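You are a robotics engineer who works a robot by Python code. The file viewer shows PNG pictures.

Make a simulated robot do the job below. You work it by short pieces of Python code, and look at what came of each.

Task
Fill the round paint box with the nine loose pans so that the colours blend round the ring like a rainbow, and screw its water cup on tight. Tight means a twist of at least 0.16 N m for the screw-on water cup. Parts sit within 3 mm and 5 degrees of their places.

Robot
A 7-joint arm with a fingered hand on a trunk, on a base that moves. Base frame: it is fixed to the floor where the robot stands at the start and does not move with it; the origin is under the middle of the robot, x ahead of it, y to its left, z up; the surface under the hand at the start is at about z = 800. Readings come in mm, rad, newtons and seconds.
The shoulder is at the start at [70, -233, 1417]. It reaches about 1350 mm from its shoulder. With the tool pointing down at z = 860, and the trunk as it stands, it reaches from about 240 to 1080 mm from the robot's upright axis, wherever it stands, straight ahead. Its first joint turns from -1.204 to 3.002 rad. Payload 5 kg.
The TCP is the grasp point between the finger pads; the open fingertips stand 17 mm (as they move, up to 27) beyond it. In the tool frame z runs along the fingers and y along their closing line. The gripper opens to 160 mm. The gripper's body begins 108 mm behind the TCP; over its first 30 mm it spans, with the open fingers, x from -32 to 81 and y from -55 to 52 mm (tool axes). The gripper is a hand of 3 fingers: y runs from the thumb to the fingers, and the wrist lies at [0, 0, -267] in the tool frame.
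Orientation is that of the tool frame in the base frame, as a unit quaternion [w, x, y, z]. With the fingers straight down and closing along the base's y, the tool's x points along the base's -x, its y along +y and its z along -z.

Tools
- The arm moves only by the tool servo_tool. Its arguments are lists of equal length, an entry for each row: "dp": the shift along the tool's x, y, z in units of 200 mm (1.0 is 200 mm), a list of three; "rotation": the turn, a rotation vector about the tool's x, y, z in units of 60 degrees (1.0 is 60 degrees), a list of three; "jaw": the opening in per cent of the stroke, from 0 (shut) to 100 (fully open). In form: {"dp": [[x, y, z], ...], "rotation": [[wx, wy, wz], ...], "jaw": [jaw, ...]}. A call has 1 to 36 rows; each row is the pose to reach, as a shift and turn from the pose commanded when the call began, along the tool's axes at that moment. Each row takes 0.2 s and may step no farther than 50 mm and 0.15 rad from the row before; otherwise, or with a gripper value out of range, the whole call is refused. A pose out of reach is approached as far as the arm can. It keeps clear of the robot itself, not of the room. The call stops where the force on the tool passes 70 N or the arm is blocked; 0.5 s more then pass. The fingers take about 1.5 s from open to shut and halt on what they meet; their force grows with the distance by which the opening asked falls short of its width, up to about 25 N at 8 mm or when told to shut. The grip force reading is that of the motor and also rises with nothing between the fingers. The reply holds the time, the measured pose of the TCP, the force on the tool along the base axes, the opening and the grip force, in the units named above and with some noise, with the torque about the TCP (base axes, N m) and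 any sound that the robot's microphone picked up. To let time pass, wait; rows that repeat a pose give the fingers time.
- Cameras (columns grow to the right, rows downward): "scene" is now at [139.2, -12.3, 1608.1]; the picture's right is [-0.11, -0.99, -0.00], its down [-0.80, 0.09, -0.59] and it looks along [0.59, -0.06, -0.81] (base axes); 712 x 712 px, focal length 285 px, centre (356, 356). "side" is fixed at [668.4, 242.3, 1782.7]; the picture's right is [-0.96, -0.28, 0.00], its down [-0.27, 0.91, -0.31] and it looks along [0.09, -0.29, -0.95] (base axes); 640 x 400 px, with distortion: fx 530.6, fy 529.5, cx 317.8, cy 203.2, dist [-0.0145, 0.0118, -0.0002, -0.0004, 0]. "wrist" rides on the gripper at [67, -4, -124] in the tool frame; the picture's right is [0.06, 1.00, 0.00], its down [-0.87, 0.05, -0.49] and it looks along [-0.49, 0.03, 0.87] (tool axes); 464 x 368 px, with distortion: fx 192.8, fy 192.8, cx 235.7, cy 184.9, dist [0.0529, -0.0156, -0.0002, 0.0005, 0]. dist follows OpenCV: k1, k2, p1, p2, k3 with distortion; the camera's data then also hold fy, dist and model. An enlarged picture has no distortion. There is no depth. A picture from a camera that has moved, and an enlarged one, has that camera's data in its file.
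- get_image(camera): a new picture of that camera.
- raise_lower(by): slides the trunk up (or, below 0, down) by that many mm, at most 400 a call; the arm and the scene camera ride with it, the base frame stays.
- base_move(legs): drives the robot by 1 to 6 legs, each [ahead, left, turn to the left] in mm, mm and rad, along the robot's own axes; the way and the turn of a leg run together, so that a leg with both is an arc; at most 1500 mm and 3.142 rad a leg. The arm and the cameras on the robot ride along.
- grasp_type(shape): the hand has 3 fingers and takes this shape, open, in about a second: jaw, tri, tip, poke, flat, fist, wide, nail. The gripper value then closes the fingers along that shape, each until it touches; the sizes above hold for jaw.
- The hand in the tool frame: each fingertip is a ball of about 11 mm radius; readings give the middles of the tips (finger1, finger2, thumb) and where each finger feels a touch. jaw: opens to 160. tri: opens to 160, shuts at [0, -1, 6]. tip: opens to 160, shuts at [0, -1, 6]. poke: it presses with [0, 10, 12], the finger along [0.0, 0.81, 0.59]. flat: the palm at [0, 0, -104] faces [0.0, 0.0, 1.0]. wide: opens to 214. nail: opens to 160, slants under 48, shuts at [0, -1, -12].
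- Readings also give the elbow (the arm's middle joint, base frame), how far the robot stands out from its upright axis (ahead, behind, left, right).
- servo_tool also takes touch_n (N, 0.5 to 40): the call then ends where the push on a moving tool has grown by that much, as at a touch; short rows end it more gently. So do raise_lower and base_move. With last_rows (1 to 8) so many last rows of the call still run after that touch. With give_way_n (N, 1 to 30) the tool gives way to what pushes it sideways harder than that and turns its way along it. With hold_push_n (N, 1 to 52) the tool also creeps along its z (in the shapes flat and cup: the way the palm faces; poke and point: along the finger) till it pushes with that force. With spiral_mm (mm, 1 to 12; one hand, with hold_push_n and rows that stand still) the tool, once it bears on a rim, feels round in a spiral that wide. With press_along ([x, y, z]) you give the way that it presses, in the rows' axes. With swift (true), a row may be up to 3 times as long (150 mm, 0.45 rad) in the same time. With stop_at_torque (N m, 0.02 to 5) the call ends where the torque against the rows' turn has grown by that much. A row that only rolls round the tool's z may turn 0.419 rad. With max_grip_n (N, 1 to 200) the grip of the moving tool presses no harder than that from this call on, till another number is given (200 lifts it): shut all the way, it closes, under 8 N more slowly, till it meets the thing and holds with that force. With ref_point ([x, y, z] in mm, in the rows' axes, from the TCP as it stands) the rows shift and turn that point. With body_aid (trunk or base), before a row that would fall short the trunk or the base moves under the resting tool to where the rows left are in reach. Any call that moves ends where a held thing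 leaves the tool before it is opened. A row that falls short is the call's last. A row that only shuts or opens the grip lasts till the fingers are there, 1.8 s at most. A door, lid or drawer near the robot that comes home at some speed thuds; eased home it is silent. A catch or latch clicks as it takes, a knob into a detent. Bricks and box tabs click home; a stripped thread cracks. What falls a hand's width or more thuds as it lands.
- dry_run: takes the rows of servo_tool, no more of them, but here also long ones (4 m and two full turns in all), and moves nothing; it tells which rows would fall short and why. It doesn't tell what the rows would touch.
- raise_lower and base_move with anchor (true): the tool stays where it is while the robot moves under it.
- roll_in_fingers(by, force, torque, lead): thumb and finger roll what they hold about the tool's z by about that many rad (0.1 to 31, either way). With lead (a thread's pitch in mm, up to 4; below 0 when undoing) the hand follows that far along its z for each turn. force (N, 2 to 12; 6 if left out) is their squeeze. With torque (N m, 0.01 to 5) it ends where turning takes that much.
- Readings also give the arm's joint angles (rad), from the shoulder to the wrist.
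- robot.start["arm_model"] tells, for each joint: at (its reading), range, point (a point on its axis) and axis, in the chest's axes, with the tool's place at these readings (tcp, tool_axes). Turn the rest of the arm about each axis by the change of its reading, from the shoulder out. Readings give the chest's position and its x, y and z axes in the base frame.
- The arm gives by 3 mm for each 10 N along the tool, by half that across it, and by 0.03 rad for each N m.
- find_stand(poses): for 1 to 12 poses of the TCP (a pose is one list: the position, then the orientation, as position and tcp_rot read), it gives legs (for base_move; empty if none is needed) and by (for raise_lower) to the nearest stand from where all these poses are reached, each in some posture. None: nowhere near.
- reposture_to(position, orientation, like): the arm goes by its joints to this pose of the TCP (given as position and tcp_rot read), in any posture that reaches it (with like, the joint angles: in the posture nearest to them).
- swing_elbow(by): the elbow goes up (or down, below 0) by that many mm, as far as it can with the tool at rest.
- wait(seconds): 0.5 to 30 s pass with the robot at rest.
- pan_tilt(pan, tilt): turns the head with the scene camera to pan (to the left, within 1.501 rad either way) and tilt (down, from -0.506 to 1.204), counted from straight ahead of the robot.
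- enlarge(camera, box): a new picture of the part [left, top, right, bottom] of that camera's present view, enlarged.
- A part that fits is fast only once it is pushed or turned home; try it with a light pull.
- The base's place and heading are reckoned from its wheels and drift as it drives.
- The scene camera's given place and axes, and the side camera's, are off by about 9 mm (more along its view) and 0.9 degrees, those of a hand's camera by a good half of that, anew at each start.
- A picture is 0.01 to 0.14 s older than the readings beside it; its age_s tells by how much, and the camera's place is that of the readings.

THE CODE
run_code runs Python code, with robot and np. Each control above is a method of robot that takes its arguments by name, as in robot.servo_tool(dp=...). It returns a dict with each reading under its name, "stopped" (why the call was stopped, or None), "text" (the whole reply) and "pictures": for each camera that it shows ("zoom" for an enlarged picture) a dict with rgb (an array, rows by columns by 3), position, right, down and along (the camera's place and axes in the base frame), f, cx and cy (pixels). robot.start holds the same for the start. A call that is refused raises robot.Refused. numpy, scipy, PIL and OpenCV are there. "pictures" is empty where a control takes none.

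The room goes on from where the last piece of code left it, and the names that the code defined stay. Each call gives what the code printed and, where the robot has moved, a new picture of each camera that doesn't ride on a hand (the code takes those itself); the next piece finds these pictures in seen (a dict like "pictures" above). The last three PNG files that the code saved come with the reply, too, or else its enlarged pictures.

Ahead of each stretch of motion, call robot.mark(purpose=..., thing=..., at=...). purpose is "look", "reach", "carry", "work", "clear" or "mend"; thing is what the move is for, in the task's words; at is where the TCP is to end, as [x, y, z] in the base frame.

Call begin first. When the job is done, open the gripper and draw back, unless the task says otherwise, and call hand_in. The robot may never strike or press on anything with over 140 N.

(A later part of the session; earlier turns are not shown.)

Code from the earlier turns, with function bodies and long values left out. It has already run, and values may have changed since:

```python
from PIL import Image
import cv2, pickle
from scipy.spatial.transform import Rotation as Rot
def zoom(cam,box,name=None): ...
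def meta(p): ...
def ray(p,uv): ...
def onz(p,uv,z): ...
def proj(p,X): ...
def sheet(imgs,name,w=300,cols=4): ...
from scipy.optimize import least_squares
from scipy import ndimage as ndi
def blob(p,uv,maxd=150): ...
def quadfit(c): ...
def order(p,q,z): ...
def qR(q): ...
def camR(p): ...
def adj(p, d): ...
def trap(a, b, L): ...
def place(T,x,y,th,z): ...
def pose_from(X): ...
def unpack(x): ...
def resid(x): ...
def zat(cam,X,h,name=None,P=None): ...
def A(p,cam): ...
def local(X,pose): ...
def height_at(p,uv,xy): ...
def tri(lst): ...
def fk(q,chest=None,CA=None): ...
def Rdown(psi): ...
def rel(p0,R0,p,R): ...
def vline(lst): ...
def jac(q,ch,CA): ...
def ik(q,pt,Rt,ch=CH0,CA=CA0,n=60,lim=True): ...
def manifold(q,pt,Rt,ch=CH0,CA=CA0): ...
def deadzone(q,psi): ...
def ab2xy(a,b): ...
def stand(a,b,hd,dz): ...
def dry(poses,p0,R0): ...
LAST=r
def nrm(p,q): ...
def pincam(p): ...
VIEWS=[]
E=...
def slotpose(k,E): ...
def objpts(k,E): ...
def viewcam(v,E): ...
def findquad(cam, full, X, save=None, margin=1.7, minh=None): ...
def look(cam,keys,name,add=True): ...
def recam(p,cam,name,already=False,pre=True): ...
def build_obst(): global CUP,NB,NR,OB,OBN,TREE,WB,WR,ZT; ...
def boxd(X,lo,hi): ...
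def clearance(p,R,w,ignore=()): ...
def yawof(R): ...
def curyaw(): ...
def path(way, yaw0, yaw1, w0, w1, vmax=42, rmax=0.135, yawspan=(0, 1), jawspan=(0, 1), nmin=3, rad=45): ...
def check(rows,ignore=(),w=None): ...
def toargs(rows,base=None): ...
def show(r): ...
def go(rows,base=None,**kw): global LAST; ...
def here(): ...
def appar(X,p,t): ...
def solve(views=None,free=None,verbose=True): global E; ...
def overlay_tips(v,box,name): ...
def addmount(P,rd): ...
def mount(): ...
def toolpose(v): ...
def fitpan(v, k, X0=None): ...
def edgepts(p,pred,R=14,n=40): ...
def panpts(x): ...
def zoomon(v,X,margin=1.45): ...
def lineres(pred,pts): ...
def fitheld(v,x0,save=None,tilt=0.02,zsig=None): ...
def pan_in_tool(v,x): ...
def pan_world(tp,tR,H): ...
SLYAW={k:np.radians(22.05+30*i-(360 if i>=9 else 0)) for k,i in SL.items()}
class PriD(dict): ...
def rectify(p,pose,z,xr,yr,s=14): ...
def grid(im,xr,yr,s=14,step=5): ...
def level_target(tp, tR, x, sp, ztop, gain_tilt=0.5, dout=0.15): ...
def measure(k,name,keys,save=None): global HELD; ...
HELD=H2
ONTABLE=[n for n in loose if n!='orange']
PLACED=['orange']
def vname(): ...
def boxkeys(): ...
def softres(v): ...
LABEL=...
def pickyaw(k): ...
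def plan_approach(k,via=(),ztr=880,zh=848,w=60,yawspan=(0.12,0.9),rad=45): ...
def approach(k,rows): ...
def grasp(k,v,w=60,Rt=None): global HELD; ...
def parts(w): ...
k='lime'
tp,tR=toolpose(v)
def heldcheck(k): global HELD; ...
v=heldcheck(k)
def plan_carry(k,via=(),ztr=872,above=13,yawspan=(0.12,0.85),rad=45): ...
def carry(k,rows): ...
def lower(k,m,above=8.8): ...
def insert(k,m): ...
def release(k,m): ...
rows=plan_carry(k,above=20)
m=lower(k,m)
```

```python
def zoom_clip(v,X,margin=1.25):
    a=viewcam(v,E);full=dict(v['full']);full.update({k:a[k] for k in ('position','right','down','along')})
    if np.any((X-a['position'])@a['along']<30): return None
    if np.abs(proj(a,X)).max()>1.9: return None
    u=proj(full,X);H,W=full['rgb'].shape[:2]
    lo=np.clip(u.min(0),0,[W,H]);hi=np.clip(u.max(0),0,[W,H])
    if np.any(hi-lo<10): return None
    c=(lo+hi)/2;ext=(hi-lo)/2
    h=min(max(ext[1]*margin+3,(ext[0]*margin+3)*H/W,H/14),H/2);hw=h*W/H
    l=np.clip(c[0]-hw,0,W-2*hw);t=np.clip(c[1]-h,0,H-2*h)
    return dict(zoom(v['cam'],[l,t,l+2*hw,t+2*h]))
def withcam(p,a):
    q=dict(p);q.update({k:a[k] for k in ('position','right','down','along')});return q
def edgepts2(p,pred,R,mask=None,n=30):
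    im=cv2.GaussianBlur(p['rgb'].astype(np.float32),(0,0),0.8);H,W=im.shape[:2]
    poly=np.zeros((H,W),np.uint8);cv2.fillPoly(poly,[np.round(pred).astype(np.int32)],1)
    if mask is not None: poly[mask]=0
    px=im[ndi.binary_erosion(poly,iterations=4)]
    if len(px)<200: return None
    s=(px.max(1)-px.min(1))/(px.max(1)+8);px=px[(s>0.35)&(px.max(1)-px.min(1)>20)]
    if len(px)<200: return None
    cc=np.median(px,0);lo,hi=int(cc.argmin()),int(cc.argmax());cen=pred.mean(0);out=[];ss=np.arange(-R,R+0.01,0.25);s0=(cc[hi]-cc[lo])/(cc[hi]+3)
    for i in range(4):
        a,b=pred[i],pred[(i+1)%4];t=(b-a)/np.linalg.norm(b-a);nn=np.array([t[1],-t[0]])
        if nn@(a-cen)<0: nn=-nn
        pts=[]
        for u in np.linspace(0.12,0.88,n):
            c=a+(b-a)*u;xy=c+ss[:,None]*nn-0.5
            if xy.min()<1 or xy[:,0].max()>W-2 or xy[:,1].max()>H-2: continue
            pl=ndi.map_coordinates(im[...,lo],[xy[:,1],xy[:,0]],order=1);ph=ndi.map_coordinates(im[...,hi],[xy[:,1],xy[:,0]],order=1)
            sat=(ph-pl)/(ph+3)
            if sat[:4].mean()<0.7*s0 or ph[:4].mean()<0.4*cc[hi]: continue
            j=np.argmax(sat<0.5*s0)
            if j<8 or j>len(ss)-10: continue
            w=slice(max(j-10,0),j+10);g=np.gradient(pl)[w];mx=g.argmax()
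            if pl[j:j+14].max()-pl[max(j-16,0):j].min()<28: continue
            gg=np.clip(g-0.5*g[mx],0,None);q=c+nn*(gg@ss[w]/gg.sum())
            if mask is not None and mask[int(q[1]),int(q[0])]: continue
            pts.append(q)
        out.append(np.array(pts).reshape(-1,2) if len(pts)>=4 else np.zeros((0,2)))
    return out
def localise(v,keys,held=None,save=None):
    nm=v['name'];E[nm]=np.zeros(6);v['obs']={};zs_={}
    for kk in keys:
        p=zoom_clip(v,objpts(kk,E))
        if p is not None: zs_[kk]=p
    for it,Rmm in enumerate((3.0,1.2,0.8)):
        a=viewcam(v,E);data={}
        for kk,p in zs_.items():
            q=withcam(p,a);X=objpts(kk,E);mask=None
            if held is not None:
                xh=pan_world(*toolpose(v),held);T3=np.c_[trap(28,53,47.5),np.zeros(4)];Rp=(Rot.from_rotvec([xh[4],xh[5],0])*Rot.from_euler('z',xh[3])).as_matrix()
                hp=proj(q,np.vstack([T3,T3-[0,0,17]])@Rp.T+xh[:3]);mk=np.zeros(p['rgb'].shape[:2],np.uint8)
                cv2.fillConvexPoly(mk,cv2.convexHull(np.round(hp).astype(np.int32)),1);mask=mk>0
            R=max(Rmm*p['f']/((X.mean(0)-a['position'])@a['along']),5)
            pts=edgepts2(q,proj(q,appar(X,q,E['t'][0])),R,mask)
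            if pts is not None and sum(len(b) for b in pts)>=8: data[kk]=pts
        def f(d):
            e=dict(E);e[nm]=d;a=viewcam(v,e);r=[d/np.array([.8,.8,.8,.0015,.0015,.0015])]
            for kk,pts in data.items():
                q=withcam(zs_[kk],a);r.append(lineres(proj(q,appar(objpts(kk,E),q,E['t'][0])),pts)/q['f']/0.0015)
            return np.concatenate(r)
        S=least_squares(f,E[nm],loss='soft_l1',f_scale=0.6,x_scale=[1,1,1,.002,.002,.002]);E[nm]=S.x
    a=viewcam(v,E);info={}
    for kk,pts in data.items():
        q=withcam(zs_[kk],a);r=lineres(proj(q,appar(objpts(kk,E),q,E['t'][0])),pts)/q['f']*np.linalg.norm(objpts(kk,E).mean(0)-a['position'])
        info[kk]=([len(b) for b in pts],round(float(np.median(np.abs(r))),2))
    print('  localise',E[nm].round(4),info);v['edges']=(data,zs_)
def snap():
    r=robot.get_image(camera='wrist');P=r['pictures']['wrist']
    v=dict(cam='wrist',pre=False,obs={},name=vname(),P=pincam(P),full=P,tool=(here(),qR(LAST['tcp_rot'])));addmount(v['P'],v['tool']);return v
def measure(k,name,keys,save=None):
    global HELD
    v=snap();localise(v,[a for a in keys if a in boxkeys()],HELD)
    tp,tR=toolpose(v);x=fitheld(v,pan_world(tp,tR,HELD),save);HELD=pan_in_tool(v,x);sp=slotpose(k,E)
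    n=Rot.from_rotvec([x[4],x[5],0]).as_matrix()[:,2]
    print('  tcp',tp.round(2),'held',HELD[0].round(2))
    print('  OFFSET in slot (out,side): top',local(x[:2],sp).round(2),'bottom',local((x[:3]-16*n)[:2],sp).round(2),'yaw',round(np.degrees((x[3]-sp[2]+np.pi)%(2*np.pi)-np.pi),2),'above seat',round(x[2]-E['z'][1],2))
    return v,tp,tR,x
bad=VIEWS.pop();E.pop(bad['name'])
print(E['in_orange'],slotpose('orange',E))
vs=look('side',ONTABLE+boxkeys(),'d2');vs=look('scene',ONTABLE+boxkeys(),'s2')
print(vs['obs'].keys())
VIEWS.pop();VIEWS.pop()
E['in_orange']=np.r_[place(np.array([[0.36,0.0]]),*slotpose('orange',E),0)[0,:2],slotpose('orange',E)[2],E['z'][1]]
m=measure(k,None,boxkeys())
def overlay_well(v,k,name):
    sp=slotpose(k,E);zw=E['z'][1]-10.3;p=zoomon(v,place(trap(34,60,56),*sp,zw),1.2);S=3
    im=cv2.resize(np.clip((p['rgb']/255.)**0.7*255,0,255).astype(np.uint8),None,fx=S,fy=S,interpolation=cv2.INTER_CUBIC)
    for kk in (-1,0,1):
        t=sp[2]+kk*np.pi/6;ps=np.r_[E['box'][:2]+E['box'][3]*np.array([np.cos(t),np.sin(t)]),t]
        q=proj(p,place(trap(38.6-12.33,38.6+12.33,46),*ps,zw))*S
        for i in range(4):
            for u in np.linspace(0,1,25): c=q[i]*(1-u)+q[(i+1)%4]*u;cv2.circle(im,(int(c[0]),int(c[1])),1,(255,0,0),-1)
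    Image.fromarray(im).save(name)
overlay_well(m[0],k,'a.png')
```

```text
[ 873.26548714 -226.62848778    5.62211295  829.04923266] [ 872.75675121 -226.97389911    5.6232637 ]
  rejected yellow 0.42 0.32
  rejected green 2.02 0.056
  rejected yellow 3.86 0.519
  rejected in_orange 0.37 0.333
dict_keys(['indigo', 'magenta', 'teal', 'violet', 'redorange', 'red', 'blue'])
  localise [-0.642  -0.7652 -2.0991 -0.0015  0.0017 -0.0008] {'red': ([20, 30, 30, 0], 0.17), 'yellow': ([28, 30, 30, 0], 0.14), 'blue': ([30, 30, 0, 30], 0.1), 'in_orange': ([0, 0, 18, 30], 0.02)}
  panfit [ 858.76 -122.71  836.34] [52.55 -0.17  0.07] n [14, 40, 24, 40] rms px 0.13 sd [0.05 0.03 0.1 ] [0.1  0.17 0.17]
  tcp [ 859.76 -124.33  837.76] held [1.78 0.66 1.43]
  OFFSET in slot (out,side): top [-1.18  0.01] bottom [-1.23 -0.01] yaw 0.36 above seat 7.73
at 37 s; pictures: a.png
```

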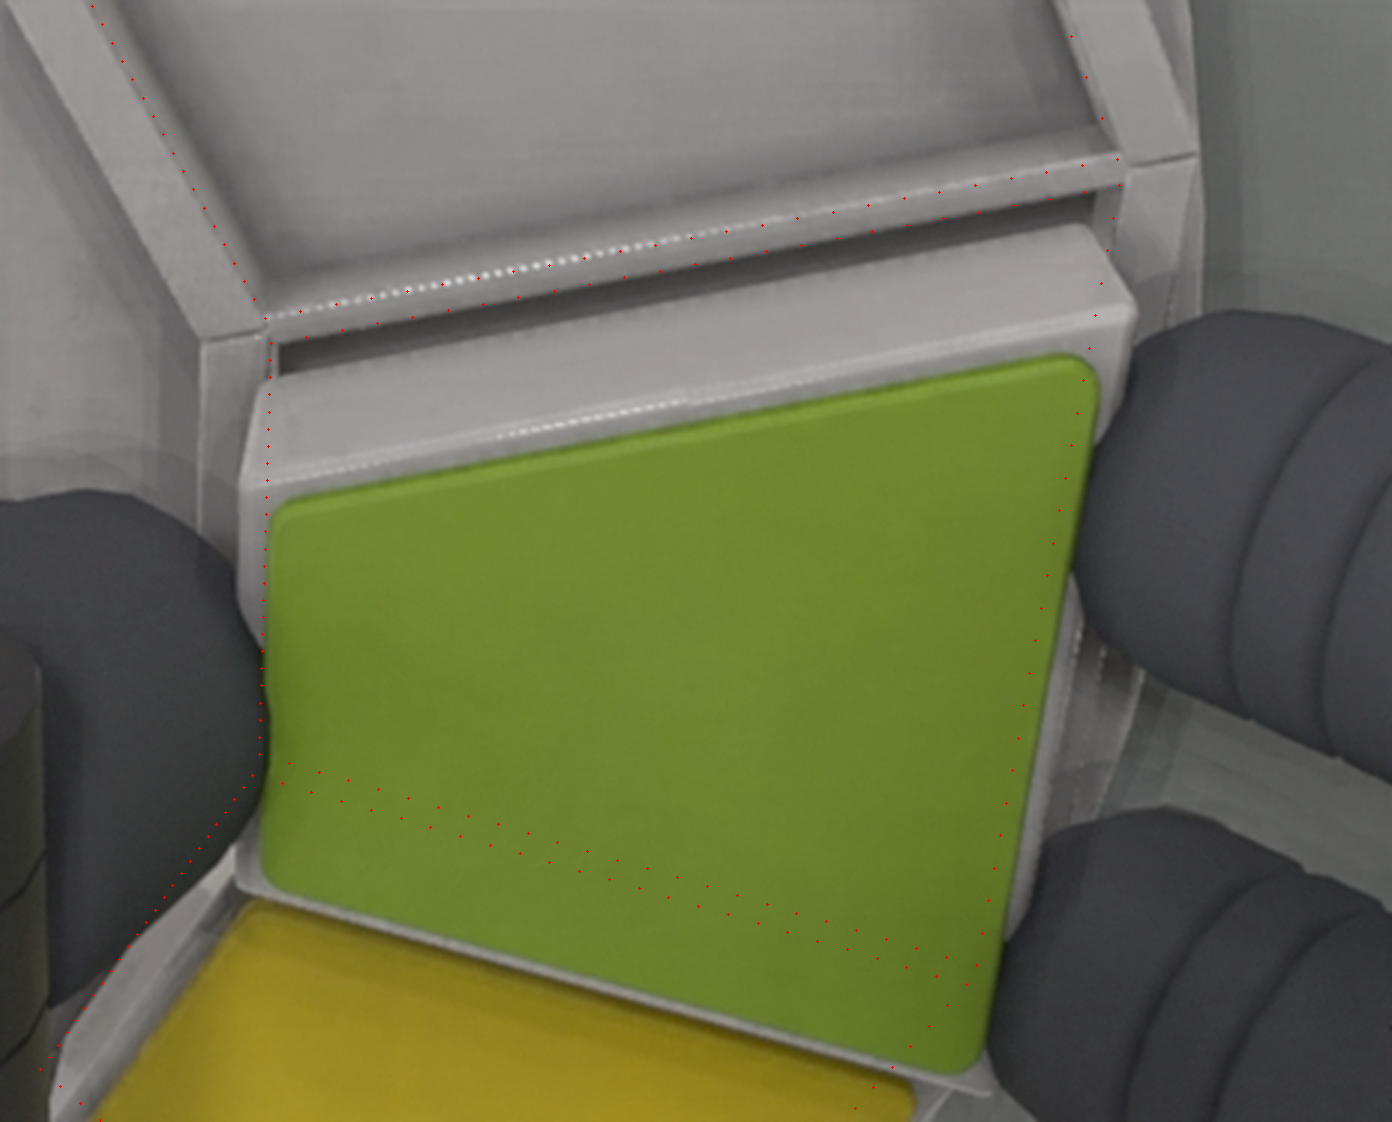

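```python
def insert(k,m):
    v,tp,tR,x=m;sp=slotpose(k,E)
    pt,Rt=level_target(tp,tR,x,sp,E['z'][1]+2.0,gain_tilt=0,dout=0.2);d=pt-tp;d[:2]*=0.85;print('  shift',d.round(2))
    Rt=(Rot.from_rotvec(0.6*Rot.from_matrix(Rt@tR.T).as_rotvec())).as_matrix()@tR
    go([(tp+d*[1,1,f],Rt,0) for f in (0.06,0.3,0.58,0.82,1.0)],base=(tp,tR),touch_n=2.5)
    return measure(k,None,boxkeys(),'b.png')
def release(k,m):
    v,tp,tR,x=m;sp=slotpose(k,E);Z1=E['z'][1]
    robot.mark(purpose='clear',thing=LABEL[k],at=[float(a) for a in tp+[0,0,2]])
    go([(tp+[0,0,0.3],tR,50),(tp+[0,0,1],tR,57),(tp+[0,0,2],tR,59)],base=(tp,tR))
    v=snap();localise(v,boxkeys())
    x=fitheld(v,np.r_[sp[:2],Z1,sp[2],0,0],'c.png');print('  SEATED: offset',local(x[:2],sp).round(2),'dz',round(x[2]-Z1,2))
    xx=fitheld(v,np.r_[sp[:2],Z1,sp[2],0,0],tilt=0.0005,zsig=0.03)
    E['in_'+k]=np.r_[xx[:2],xx[3],Z1];PLACED.append(k)
    return x
def inwell(k,m):
    x=m[3];o=local(x[:2],slotpose(k,E));return x[2]-E['z'][1]<4.6 and np.abs(o).max()<1.5
m=insert(k,m)
if inwell(k,m): release(k,m)
```

```text
shift [ 0.73  0.95 -5.73]
t 38.5 pos [862.4, -123.9, 835.3] yaw 52.66 tilt [0.0095 0.0095] F [-1.8, 1.1, 0.1] T [0.0, 0.0, -0.02] w 39.4 g 11.9 
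  tips [[14.4, 31.3, 6.2], [-14.3, 30.8, 7.0], [0.0, -30.9, 5.1]] q [1.595, 1.323, -2.124, 1.389, -1.035, 0.094, 1.161] elbow wall 223 573 z 1408.0 stop stopped in row 4: the force on the tool changed by as much as was asked; the commanded pose now lies on the row's line, as far along as the tool got
   {'touch': [[15.4, 23.2, 6.5], [-14.9, 23.2, 6.0], [1.0, -21.8, 4.7]], "joints allow a turn about the tool's z of": [1.92, -4.189], 'stopped in row 4': "the force on the tool changed by as much as was asked; the commanded pose now lies on the row's line, as far along as the tool got"}
  localise [-0.273  -0.9148 -0.6791 -0.0005  0.003  -0.0007] {'red': ([22, 30, 30, 6], 0.23), 'yellow': ([26, 30, 30, 0], 0.12), 'blue': ([30, 30, 0, 29], 0.09), 'in_orange': ([0, 0, 16, 30], 0.03)}
  panfit [ 859.9  -121.7   834.56] [52.44 -0.23  0.27] n [15, 40, 24, 40] rms px 0.12 sd [0.05 0.03 0.1 ] [0.09 0.17 0.17]
  tcp [ 860.98 -123.45  835.91] held [1.92 0.72 1.35]
  OFFSET in slot (out,side): top [ 0.32 -0.27] bottom [ 0.22 -0.25] yaw 0.25 above seat 5.96
at 38 s; pictures: scene, side, b.png
```

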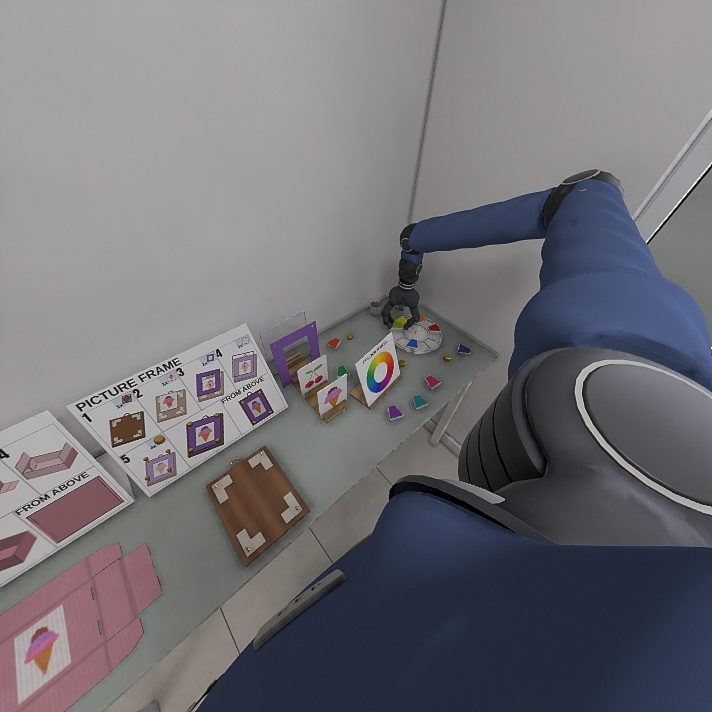

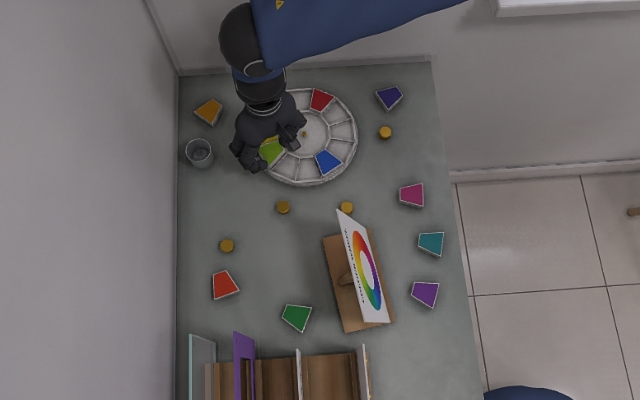

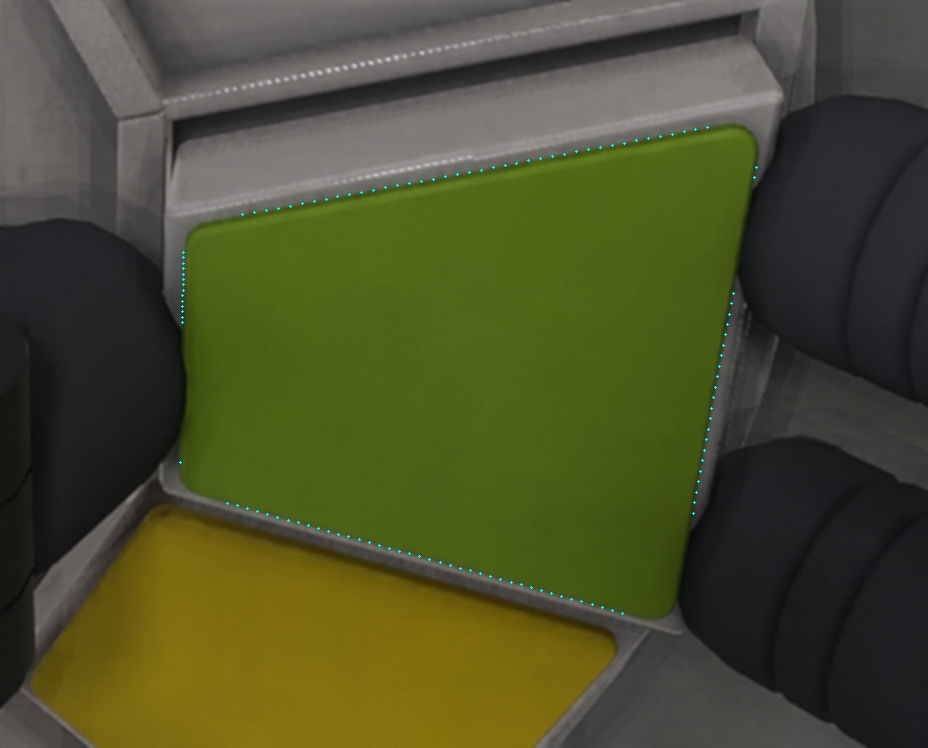

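```python
v,tp,tR,x=m;sp=slotpose(k,E);side=np.array([-np.sin(sp[2]),np.cos(sp[2]),0])
rows=[(tp+0.7*side+[0,0,dz],tR,0) for dz in (0.3,-0.8,-2,-3,-4)]
go(rows,base=(tp,tR),touch_n=2.5);m=measure(k,None,boxkeys(),'b.png')
if inwell(k,m): release(k,m)
```

```text
t 39.7 pos [861.2, -123.1, 834.1] yaw 52.66 tilt [0.0095 0.0095] F [-1.1, 0.7, 1.8] T [0.01, -0.02, 0.01] w 39.4 g 11.8 
  tips [[14.4, 31.3, 6.2], [-14.3, 30.8, 7.0], [0.0, -30.9, 5.1]] q [1.59, 1.323, -2.122, 1.389, -1.028, 0.093, 1.161] elbow wall 226 577 z 1407.9 stop None
   {'touch': [[14.5, 24.3, 8.1], [-14.7, 23.5, 6.9], [0.7, -22.2, 4.9]], "joints allow a turn about the tool's z of": [1.92, -4.189]}
  localise [-0.8734  0.0666 -0.613  -0.0003  0.0012  0.0002] {'red': ([20, 30, 30, 9], 0.24), 'yellow': ([30, 30, 30, 11], 0.16), 'blue': ([30, 30, 0, 30], 0.12), 'in_orange': ([0, 0, 15, 30], 0.1)}
  panfit [ 859.24 -121.58  832.26] [52.37 -0.12  0.24] n [15, 40, 24, 40] rms px 0.13 sd [0.05 0.03 0.1 ] [0.1  0.17 0.17]
  tcp [ 860.29 -123.28  833.72] held [1.86 0.69 1.47]
  OFFSET in slot (out,side): top [0.01 0.32] bottom [-0.06  0.35] yaw 0.18 above seat 3.65
t 41.4 pos [861.6, -122.7, 834.3] yaw 52.55 tilt [0.0083 0.0057] F [0.7, 0.6, 0.6] T [-0.03, 0.03, 0.01] w 57.0 g 0.0 
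  tips [[15.1, 39.6, 7.7], [-14.8, 39.9, 6.0], [-0.2, -41.0, 4.6]] q [1.59, 1.323, -2.122, 1.389, -1.031, 0.091, 1.162] elbow wall 226 577 z 1407.9 stop None
   {"joints allow a turn about the tool's z of": [1.92, -4.189]}
  localise [-0.9433  0.2124 -0.7049  0.0003  0.0018  0.001 ] {'red': ([16, 30, 28, 0], 0.23), 'yellow': ([30, 30, 30, 30], 0.17), 'blue': ([30, 30, 0, 29], 0.12), 'in_orange': ([0, 0, 21, 30], 0.07)}
  panfit [ 859.15 -121.5   829.68] [52.48 -0.04 -0.11] n [40, 40, 40, 40] rms px 0.13 sd [0.03 0.02 0.06] [0.06 0.15 0.12]
  SEATED: offset [0.02 0.44] dz 1.08
  panfit [ 859.17 -121.51  829.65] [52.48 -0.01 -0.03] n [40, 40, 40, 40] rms px 1.37 sd [0.02 0.02 0.05] [0.04 0.03 0.04]
at 41 s; pictures: scene, side, b.png, c.png
```

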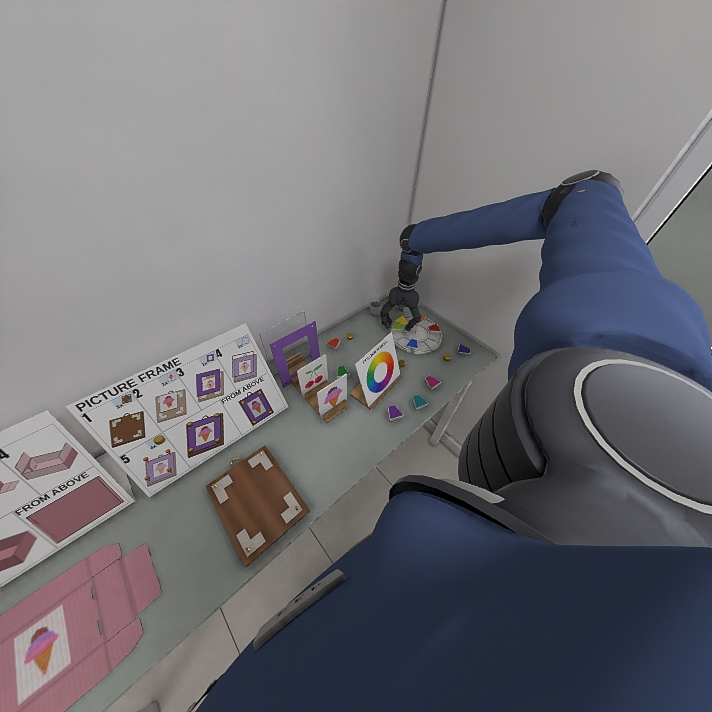

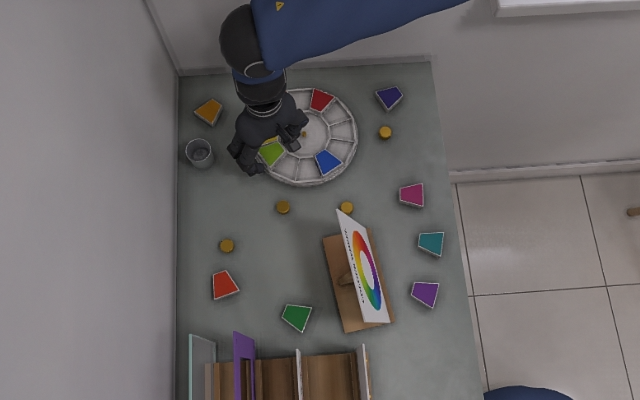

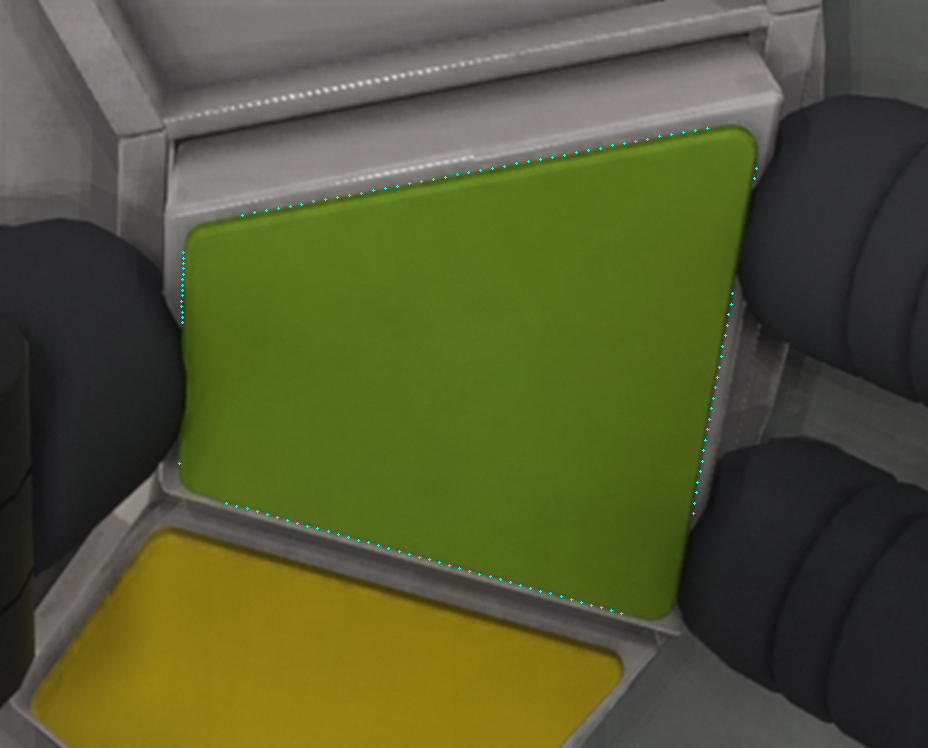

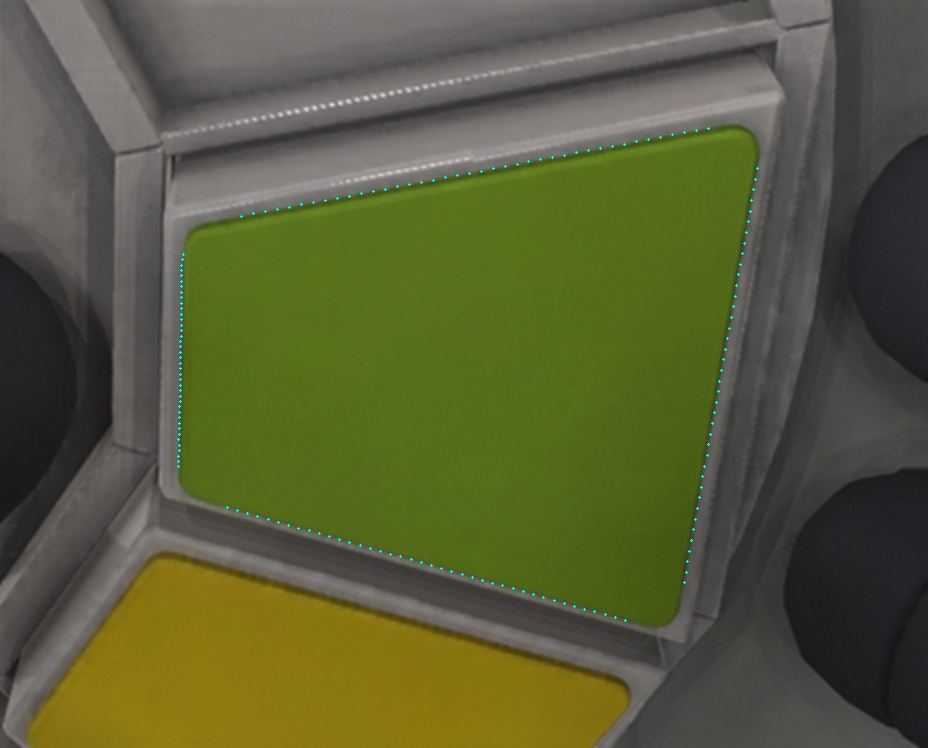

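```python
v=snap();localise(v,boxkeys());data,zs_=v['edges'];nm=v['name']
def dil(shape,d):
    a,b,L=shape;c=np.cos(np.radians(15));t=np.tan(np.radians(15))
    return np.array([a+2*d/c-2*d*t,b+2*d/c+2*d*t,L+2*d])
def f(x):
    e=dict(E);e[nm]=x[:6];e['shape']=dil(E['shape'],x[6]);e['in_lime']=np.r_[x[8:11],E['z'][1]];e['in_orange']=np.r_[x[11:13],E['in_orange'][2],E['z'][1]];a=viewcam(v,e)
    r=[x[:6]/np.array([.8,.8,.8,.0015,.0015,.0015]),(x[11:13]-E['in_orange'][:2])/0.3]
    for kk,pts in data.items():
        q=withcam(zs_[kk],a);r.append(lineres(proj(q,appar(objpts(kk,e),q,x[7])),pts)/q['f']/0.0015)
    return np.concatenate(r)
x0=np.r_[E[nm],0,E['t'],E['in_lime'][:3],E['in_orange'][:2]]
S=least_squares(f,x0,loss='soft_l1',f_scale=0.6,x_scale='jac');print(S.x.round(4),np.sqrt(np.mean(f(x0)**2)),np.sqrt(np.mean(S.fun**2)),local(S.x[8:10],slotpose('lime',E)),local(S.x[11:13],slotpose('orange',E)))
```

```text
localise [-0.8945 -0.6678 -0.4303 -0.0033  0.0012 -0.0019] {'red': ([16, 30, 28, 0], 0.12), 'yellow': ([30, 30, 30, 0], 0.24), 'blue': ([30, 30, 0, 29], 0.06), 'in_orange': ([0, 0, 21, 30], 0.11), 'in_lime': ([30, 30, 30, 30], 0.1)}
[  -0.8323    0.2933   -0.4883    0.0002    0.0003    0.0018    0.1305    1.0075  859.7151 -121.9298    0.9143  872.8343 -227.5771] 0.6804451646069355 0.15827722989118798 [ 0.02411747 -0.26850863] [ 0.43101531 -0.42899166]
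at 41 s; pictures: 256_zoom.png, 257_zoom.png, 258_zoom.png
```

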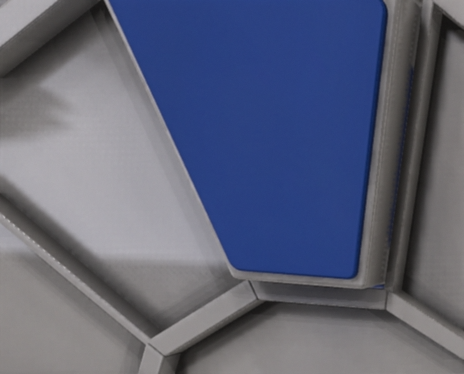

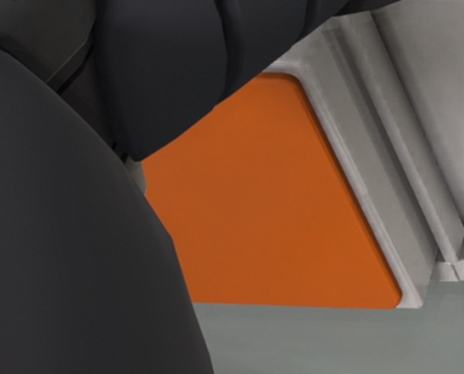

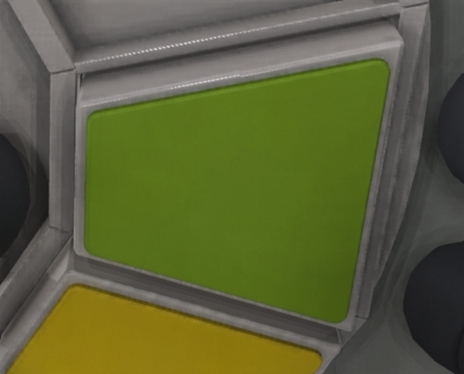

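```python
E['shape']=dil(E['shape'],S.x[6]);E['t']=np.array([1.0]);E['in_lime']=np.r_[S.x[8:11],E['z'][1]];E['in_orange'][:2]=S.x[11:13]
def approach(k,rows):
    robot.mark(purpose='reach',thing=LABEL[k],at=[float(E[k][0]),float(E[k][1]),820.0])
    go(rows);print('  aimed',rows[-1][0].round(1))
    v=snap();x=fitheld(v,np.r_[E[k][:2],E['z'][0],E[k][2],0,0],tilt=0.002);v['pan']=x
    print('  expected',E[k][:2].round(1),round(np.degrees(E[k][2]),1),'tcp',toolpose(v)[0].round(1))
    Image.fromarray(v['full']['rgb']).resize((928,736),Image.BICUBIC).save('a.png');return v
def heldcheck(k,x0):
    global HELD
    v2=snap();x=fitheld(v2,x0,'b.png');HELD=pan_in_tool(v2,x)
    print('  HELD',HELD[0].round(2),np.degrees(Rot.from_matrix(HELD[1]@Rdown(0)).as_rotvec()).round(2));return v2
def grasp(k,v,w=59,Rt=None,zt=3.7):
    tp,tR=toolpose(v);x=v['pan'];yw=x[3]
    if Rt is None:
        Rt=Rdown(yw);tl=Rot.from_matrix(Rdown(yawof(tR))@tR.T).as_rotvec()
        Rt=Rot.from_rotvec(-0.5*tl).as_matrix()@Rt   # correct half of the tilt
    tg=x[:3]-Rt@[0,0.8,zt];d=tg-tp;print('  shift',d.round(2))
    rows=[(tp+d*[a,a,b],Rt,w) for a,b in ((0.6,0.22),(1,0.55),(1,0.83),(1,0.97),(1,1))]+[(tg,Rt,0)]*2
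    go(rows,base=(tp,tR),max_grip_n=12)
    return heldcheck(k,x)
k='redorange'
rows=plan_approach(k,ztr=875)
print(robot.dry_run(**toargs(rows))['text'])
for z in (848,820): print(clearance(np.r_[E[k][:2],z],Rdown(E[k][2]),59,ignore=('knob',)))
kn=OB[OBN=='knob'].reshape(4,20,3).mean(1);print(kn.round(1),local(kn[:,:2],E[k]).round(1))
```

```text
rows 13 min clearance 12.8 tips-knob row 12 [867. 145. 848.]
[([862.0, -123.0, 851.0], 53), ([862.0, -101.0, 873.0], 55), ([863.0, -70.0, 875.0], 62), ([863.0, -45.0, 875.0], 70), ([864.0, -23.0, 875.0], 78), ([864.0, -3.0, 875.0], 86), ([865.0, 17.0, 875.0], 93), ([865.0, 38.0, 875.0], 101), ([865.0, 60.0, 875.0], 109), ([866.0, 84.0, 875.0], 116), ([867.0, 113.0, 875.0], 124), ([867.0, 143.0, 864.0], 127), ([867.0, 145.0, 848.0], 127)]
every row is in reach
fingertips at the last pose, as now bent (base frame): [[831.0, 167.0, 841.0], [854.0, 185.0, 841.0], [892.0, 112.0, 843.0]]
(np.float64(35.36569214349016), 'upper-glass')
(np.float64(35.24575413928554), 'upper-glass')
[[ 660.1 -231.5  816.2]
 [ 692.4  -57.   816.2]
 [ 808.2  -24.3  816.2]
 [ 886.6   79.   816.2]] [[-174.3  393.3]
 [ -55.3  261.7]
 [ -99.7  149.9]
 [ -65.2   24.8]]
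at 41 s; pictures: scene, side
```

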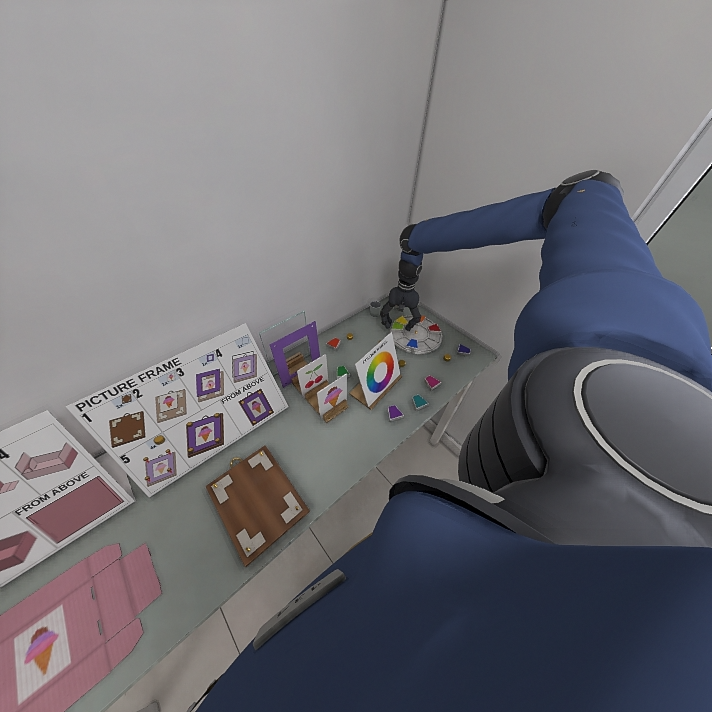

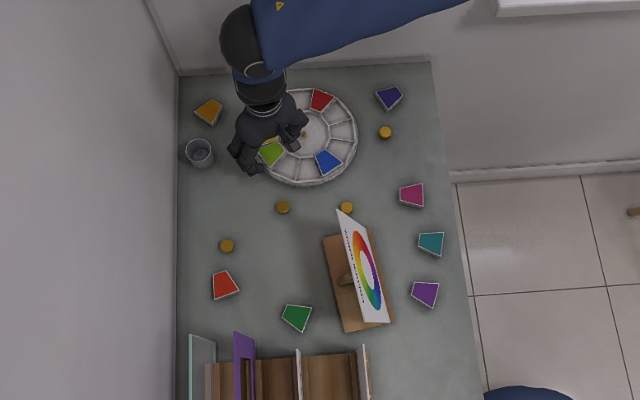

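```python
v=approach(k,rows)
if np.linalg.norm(v['pan'][:2]-E[k][:2])<4: v=grasp(k,v,w=57)
rows=plan_carry(k,via=[[850,-20,880]],ztr=880,above=20,yawspan=(0.16,0.9))
print(robot.dry_run(**toargs(rows))['text'])
```

```text
t 44.5 pos [867.5, 143.4, 847.6] yaw 127.45 tilt [-0.0038 -0.0013] F [-0.3, -0.6, 0.5] T [0.02, 0.01, -0.02] w 58.6 g 0.1 
  tips [[14.6, 40.5, 6.0], [-14.8, 39.9, 6.0], [-0.1, -42.7, 5.3]] q [1.625, 1.033, -2.145, 1.55, -1.045, 0.033, 0.281] elbow wall 303 429 z 1429.5 stop None
   {"joints allow a turn about the tool's z of": [2.793, -3.316]}
  aimed [867.3 145.1 848. ]
  panfit [867.02 147.24 815.95] [127.28  -0.07   0.06] n [40, 40, 40, 40] rms px 0.08 sd [0.02 0.02 0.07] [0.05 0.1  0.09]
  expected [866.7 145.9] 127.4 tcp [866.8 143.6 848.7]
  shift [  0.69   3.04 -29.05]
t 46.9 pos [868.4, 147.1, 817.3] yaw 127.34 tilt [-0.0019 -0.0006] F [-0.5, 0.4, -0.4] T [-0.04, 0.0, 0.04] w 40.5 g 12.0 
  tips [[15.4, 31.2, 6.0], [-15.7, 31.1, 5.2], [-0.2, -31.9, 5.3]] q [1.573, 1.011, -2.14, 1.513, -1.005, 0.028, 0.274] elbow wall 313 419 z 1411.6 stop None
   {'mean force': [0.05, 0.12, 0.59], 'touch': [[14.5, 23.9, 6.0], [-15.2, 22.7, 5.5], [-0.5, -21.6, 4.8]], "joints allow a turn about the tool's z of": [2.793, -3.316]}
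  panfit [866.25 146.98 816.54] [126.83  -0.13  -0.33] n [18, 40, 24, 40] rms px 0.06 sd [0.04 0.03 0.08] [0.08 0.18 0.13]
  HELD [1.27 0.85 2.51] [ 0.37 -0.23  0.6 ]
rows 30 min clearance 5.5 tips-knob row 0 [868. 147. 834.]
[([868.0, 147.0, 834.0], 127), ([868.0, 140.0, 866.0], 127), ([864.0, 110.0, 880.0], 124), ([862.0, 90.0, 880.0], 117), ([860.0, 73.0, 880.0], 109), ([859.0, 58.0, 880.0], 101), ([857.0, 45.0, 880.0], 94), ([856.0, 32.0, 880.0], 86), ([854.0, 20.0, 880.0], 78), ([853.0, 8.0, 880.0], 71), ([852.0, -4.0, 880.0], 63), ([851.0, -15.0, 880.0], 55), ([850.0, -26.0, 880.0], 48), ([850.0, -37.0, 880.0], 40), ([849.0, -47.0, 880.0], 33), ([848.0, -58.0, 880.0], 25), ([848.0, -69.0, 880.0], 17), ([847.0, -80.0, 880.0], 10), ([847.0, -91.0, 880.0], 2), ([847.0, -102.0, 880.0], -6), ([846.0, -114.0, 880.0], -13), ([846.0, -126.0, 880.0], -21), ([845.0, -138.0, 880.0], -29), ([844.0, -151.0, 880.0], -36), ([844.0, -165.0, 880.0], -44), ([843.0, -181.0, 880.0], -51), ([843.0, -199.0, 880.0], -59), ([842.0, -221.0, 879.0], -67), ([840.0, -249.0, 868.0], -67), ([840.0, -250.0, 851.0], -67)]
every row is in reach
fingertips at the last pose, as now bent (base frame): [[864.0, -272.0, 846.0], [837.0, -284.0, 846.0], [827.0, -221.0, 847.0]]
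at 47 s; pictures: scene, side, a.png, b.png
```

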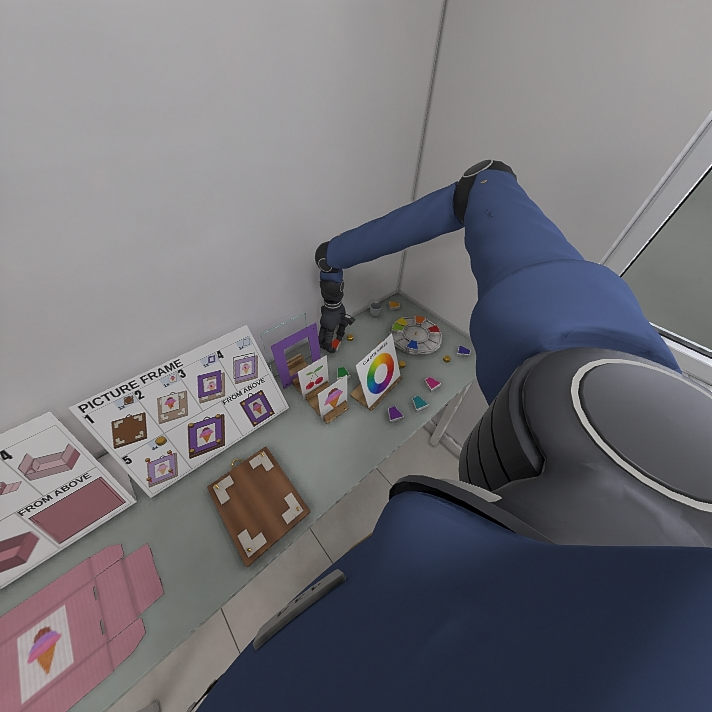

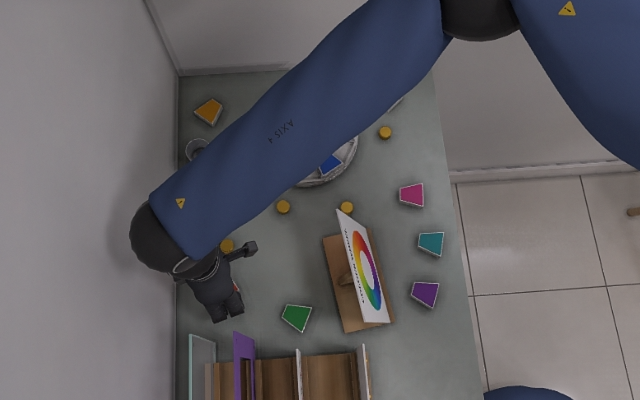

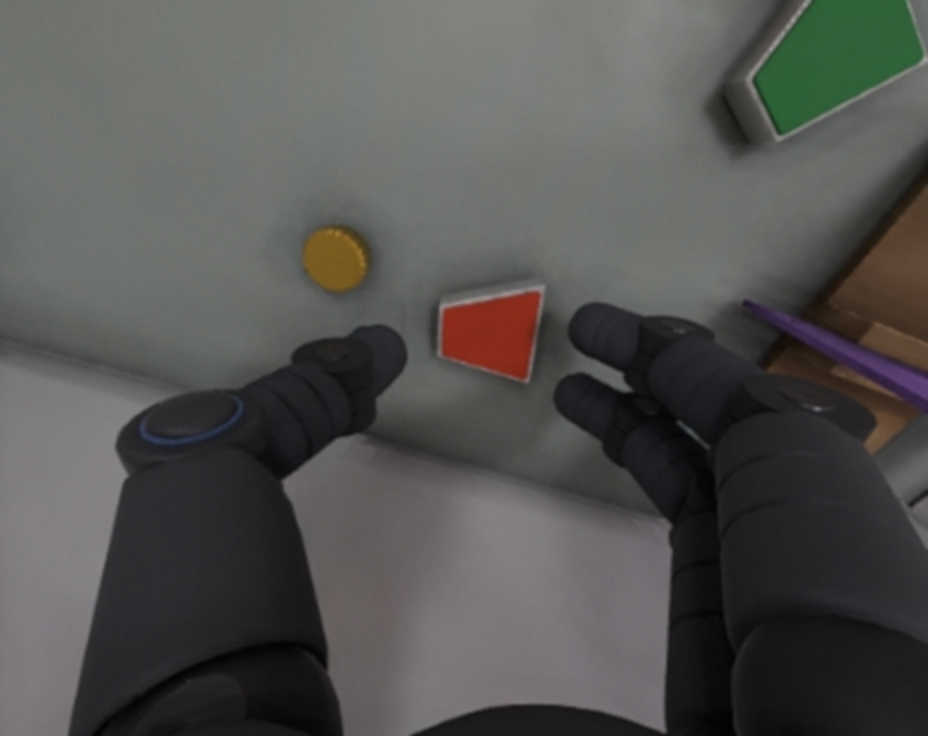

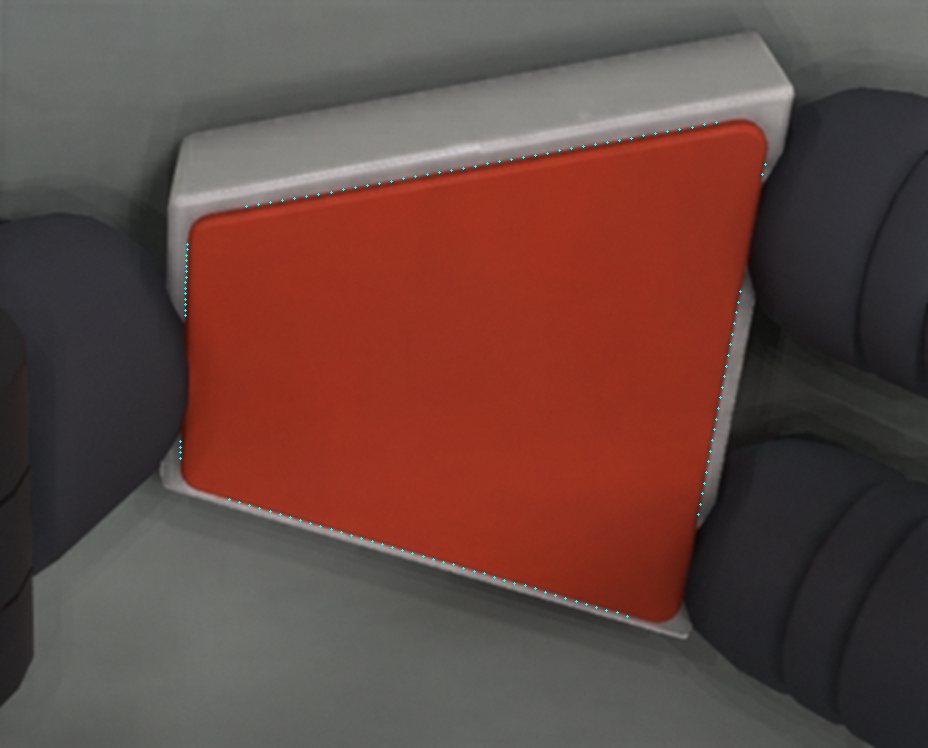

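```python
m=carry(k,rows)
o=local(m[3][:2],slotpose(k,E))
if np.abs(o).max()<5 and LAST['stopped'] is None: m=lower(k,m,above=8.0)
```

```text
t 54.4 pos [838.4, -250.9, 850.1] yaw -67.27 tilt [-0.0039 -0.0008] F [-0.4, -0.7, -0.1] T [-0.03, 0.03, 0.02] w 40.1 g 11.9 
  tips [[15.4, 31.2, 6.0], [-15.7, 31.1, 5.2], [-0.2, -31.9, 5.3]] q [1.108, 1.44, -1.52, 1.251, -1.164, 0.065, 2.985] elbow wall 207 642 z 1385.2 stop None
   {'touch': [[14.4, 23.6, 5.9], [-14.7, 22.5, 5.8], [-0.7, -21.8, 5.2]], "joints allow a turn about the tool's z of": [0.0, -5.934]}
  aimed [ 840.3 -250.1  851.1]
  localise [-0.1781 -1.2977 -0.607  -0.0003  0.0005 -0.0002] {'red': ([8, 30, 23, 0], 0.1), 'yellow': ([30, 30, 17, 30], 0.11), 'blue': ([30, 30, 26, 0], 0.05), 'in_orange': ([30, 30, 30, 30], 0.05), 'in_lime': ([30, 30, 30, 30], 0.05)}
  panfit [ 839.98 -250.36  848.29] [-67.87   0.87   0.67] n [18, 40, 24, 40] rms px 0.11 sd [0.05 0.03 0.09] [0.09 0.21 0.11]
  tcp [ 838.44 -250.06  850.8 ] held [1.31 0.88 2.5 ]
  OFFSET in slot (out,side): top [-0.76 -1.7 ] bottom [-1.06 -1.78] yaw -0.06 above seat 19.69
  shift [  2.01  -0.37 -11.7 ]
t 55.6 pos [841.1, -249.9, 838.0] yaw -67.4 tilt [ 0.0027 -0.0035] F [-0.4, 0.3, -0.2] T [-0.02, -0.05, -0.01] w 40.1 g 12.0 
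  tips [[15.4, 31.2, 6.0], [-15.7, 31.1, 5.2], [-0.2, -31.9, 5.3]] q [1.091, 1.429, -1.522, 1.241, -1.138, 0.063, 2.986] elbow wall 207 639 z 1379.5 stop None
   {'touch': [[14.8, 22.9, 5.7], [-15.2, 23.9, 6.4], [-0.3, -22.4, 4.4]], "joints allow a turn about the tool's z of": [0.0, -5.934]}
  localise [ 0.1272 -0.7948 -0.9062  0.0001  0.0012  0.0007] {'red': ([29, 30, 30, 0], 0.05), 'yellow': ([30, 30, 11, 30], 0.09), 'blue': ([21, 30, 30, 0], 0.06), 'in_orange': ([30, 0, 30, 30], 0.07), 'in_lime': ([30, 30, 30, 30], 0.08)}
  panfit [ 842.14 -249.93  837.31] [-67.9    0.76   0.28] n [18, 40, 24, 40] rms px 0.11 sd [0.05 0.03 0.09] [0.09 0.21 0.11]
  tcp [ 840.66 -249.61  839.77] held [1.24 0.86 2.47]
  OFFSET in slot (out,side): top [-0.35  0.46] bottom [-0.58  0.47] yaw -0.09 above seat 8.71
at 56 s; pictures: scene, side, a.png, b.png
```

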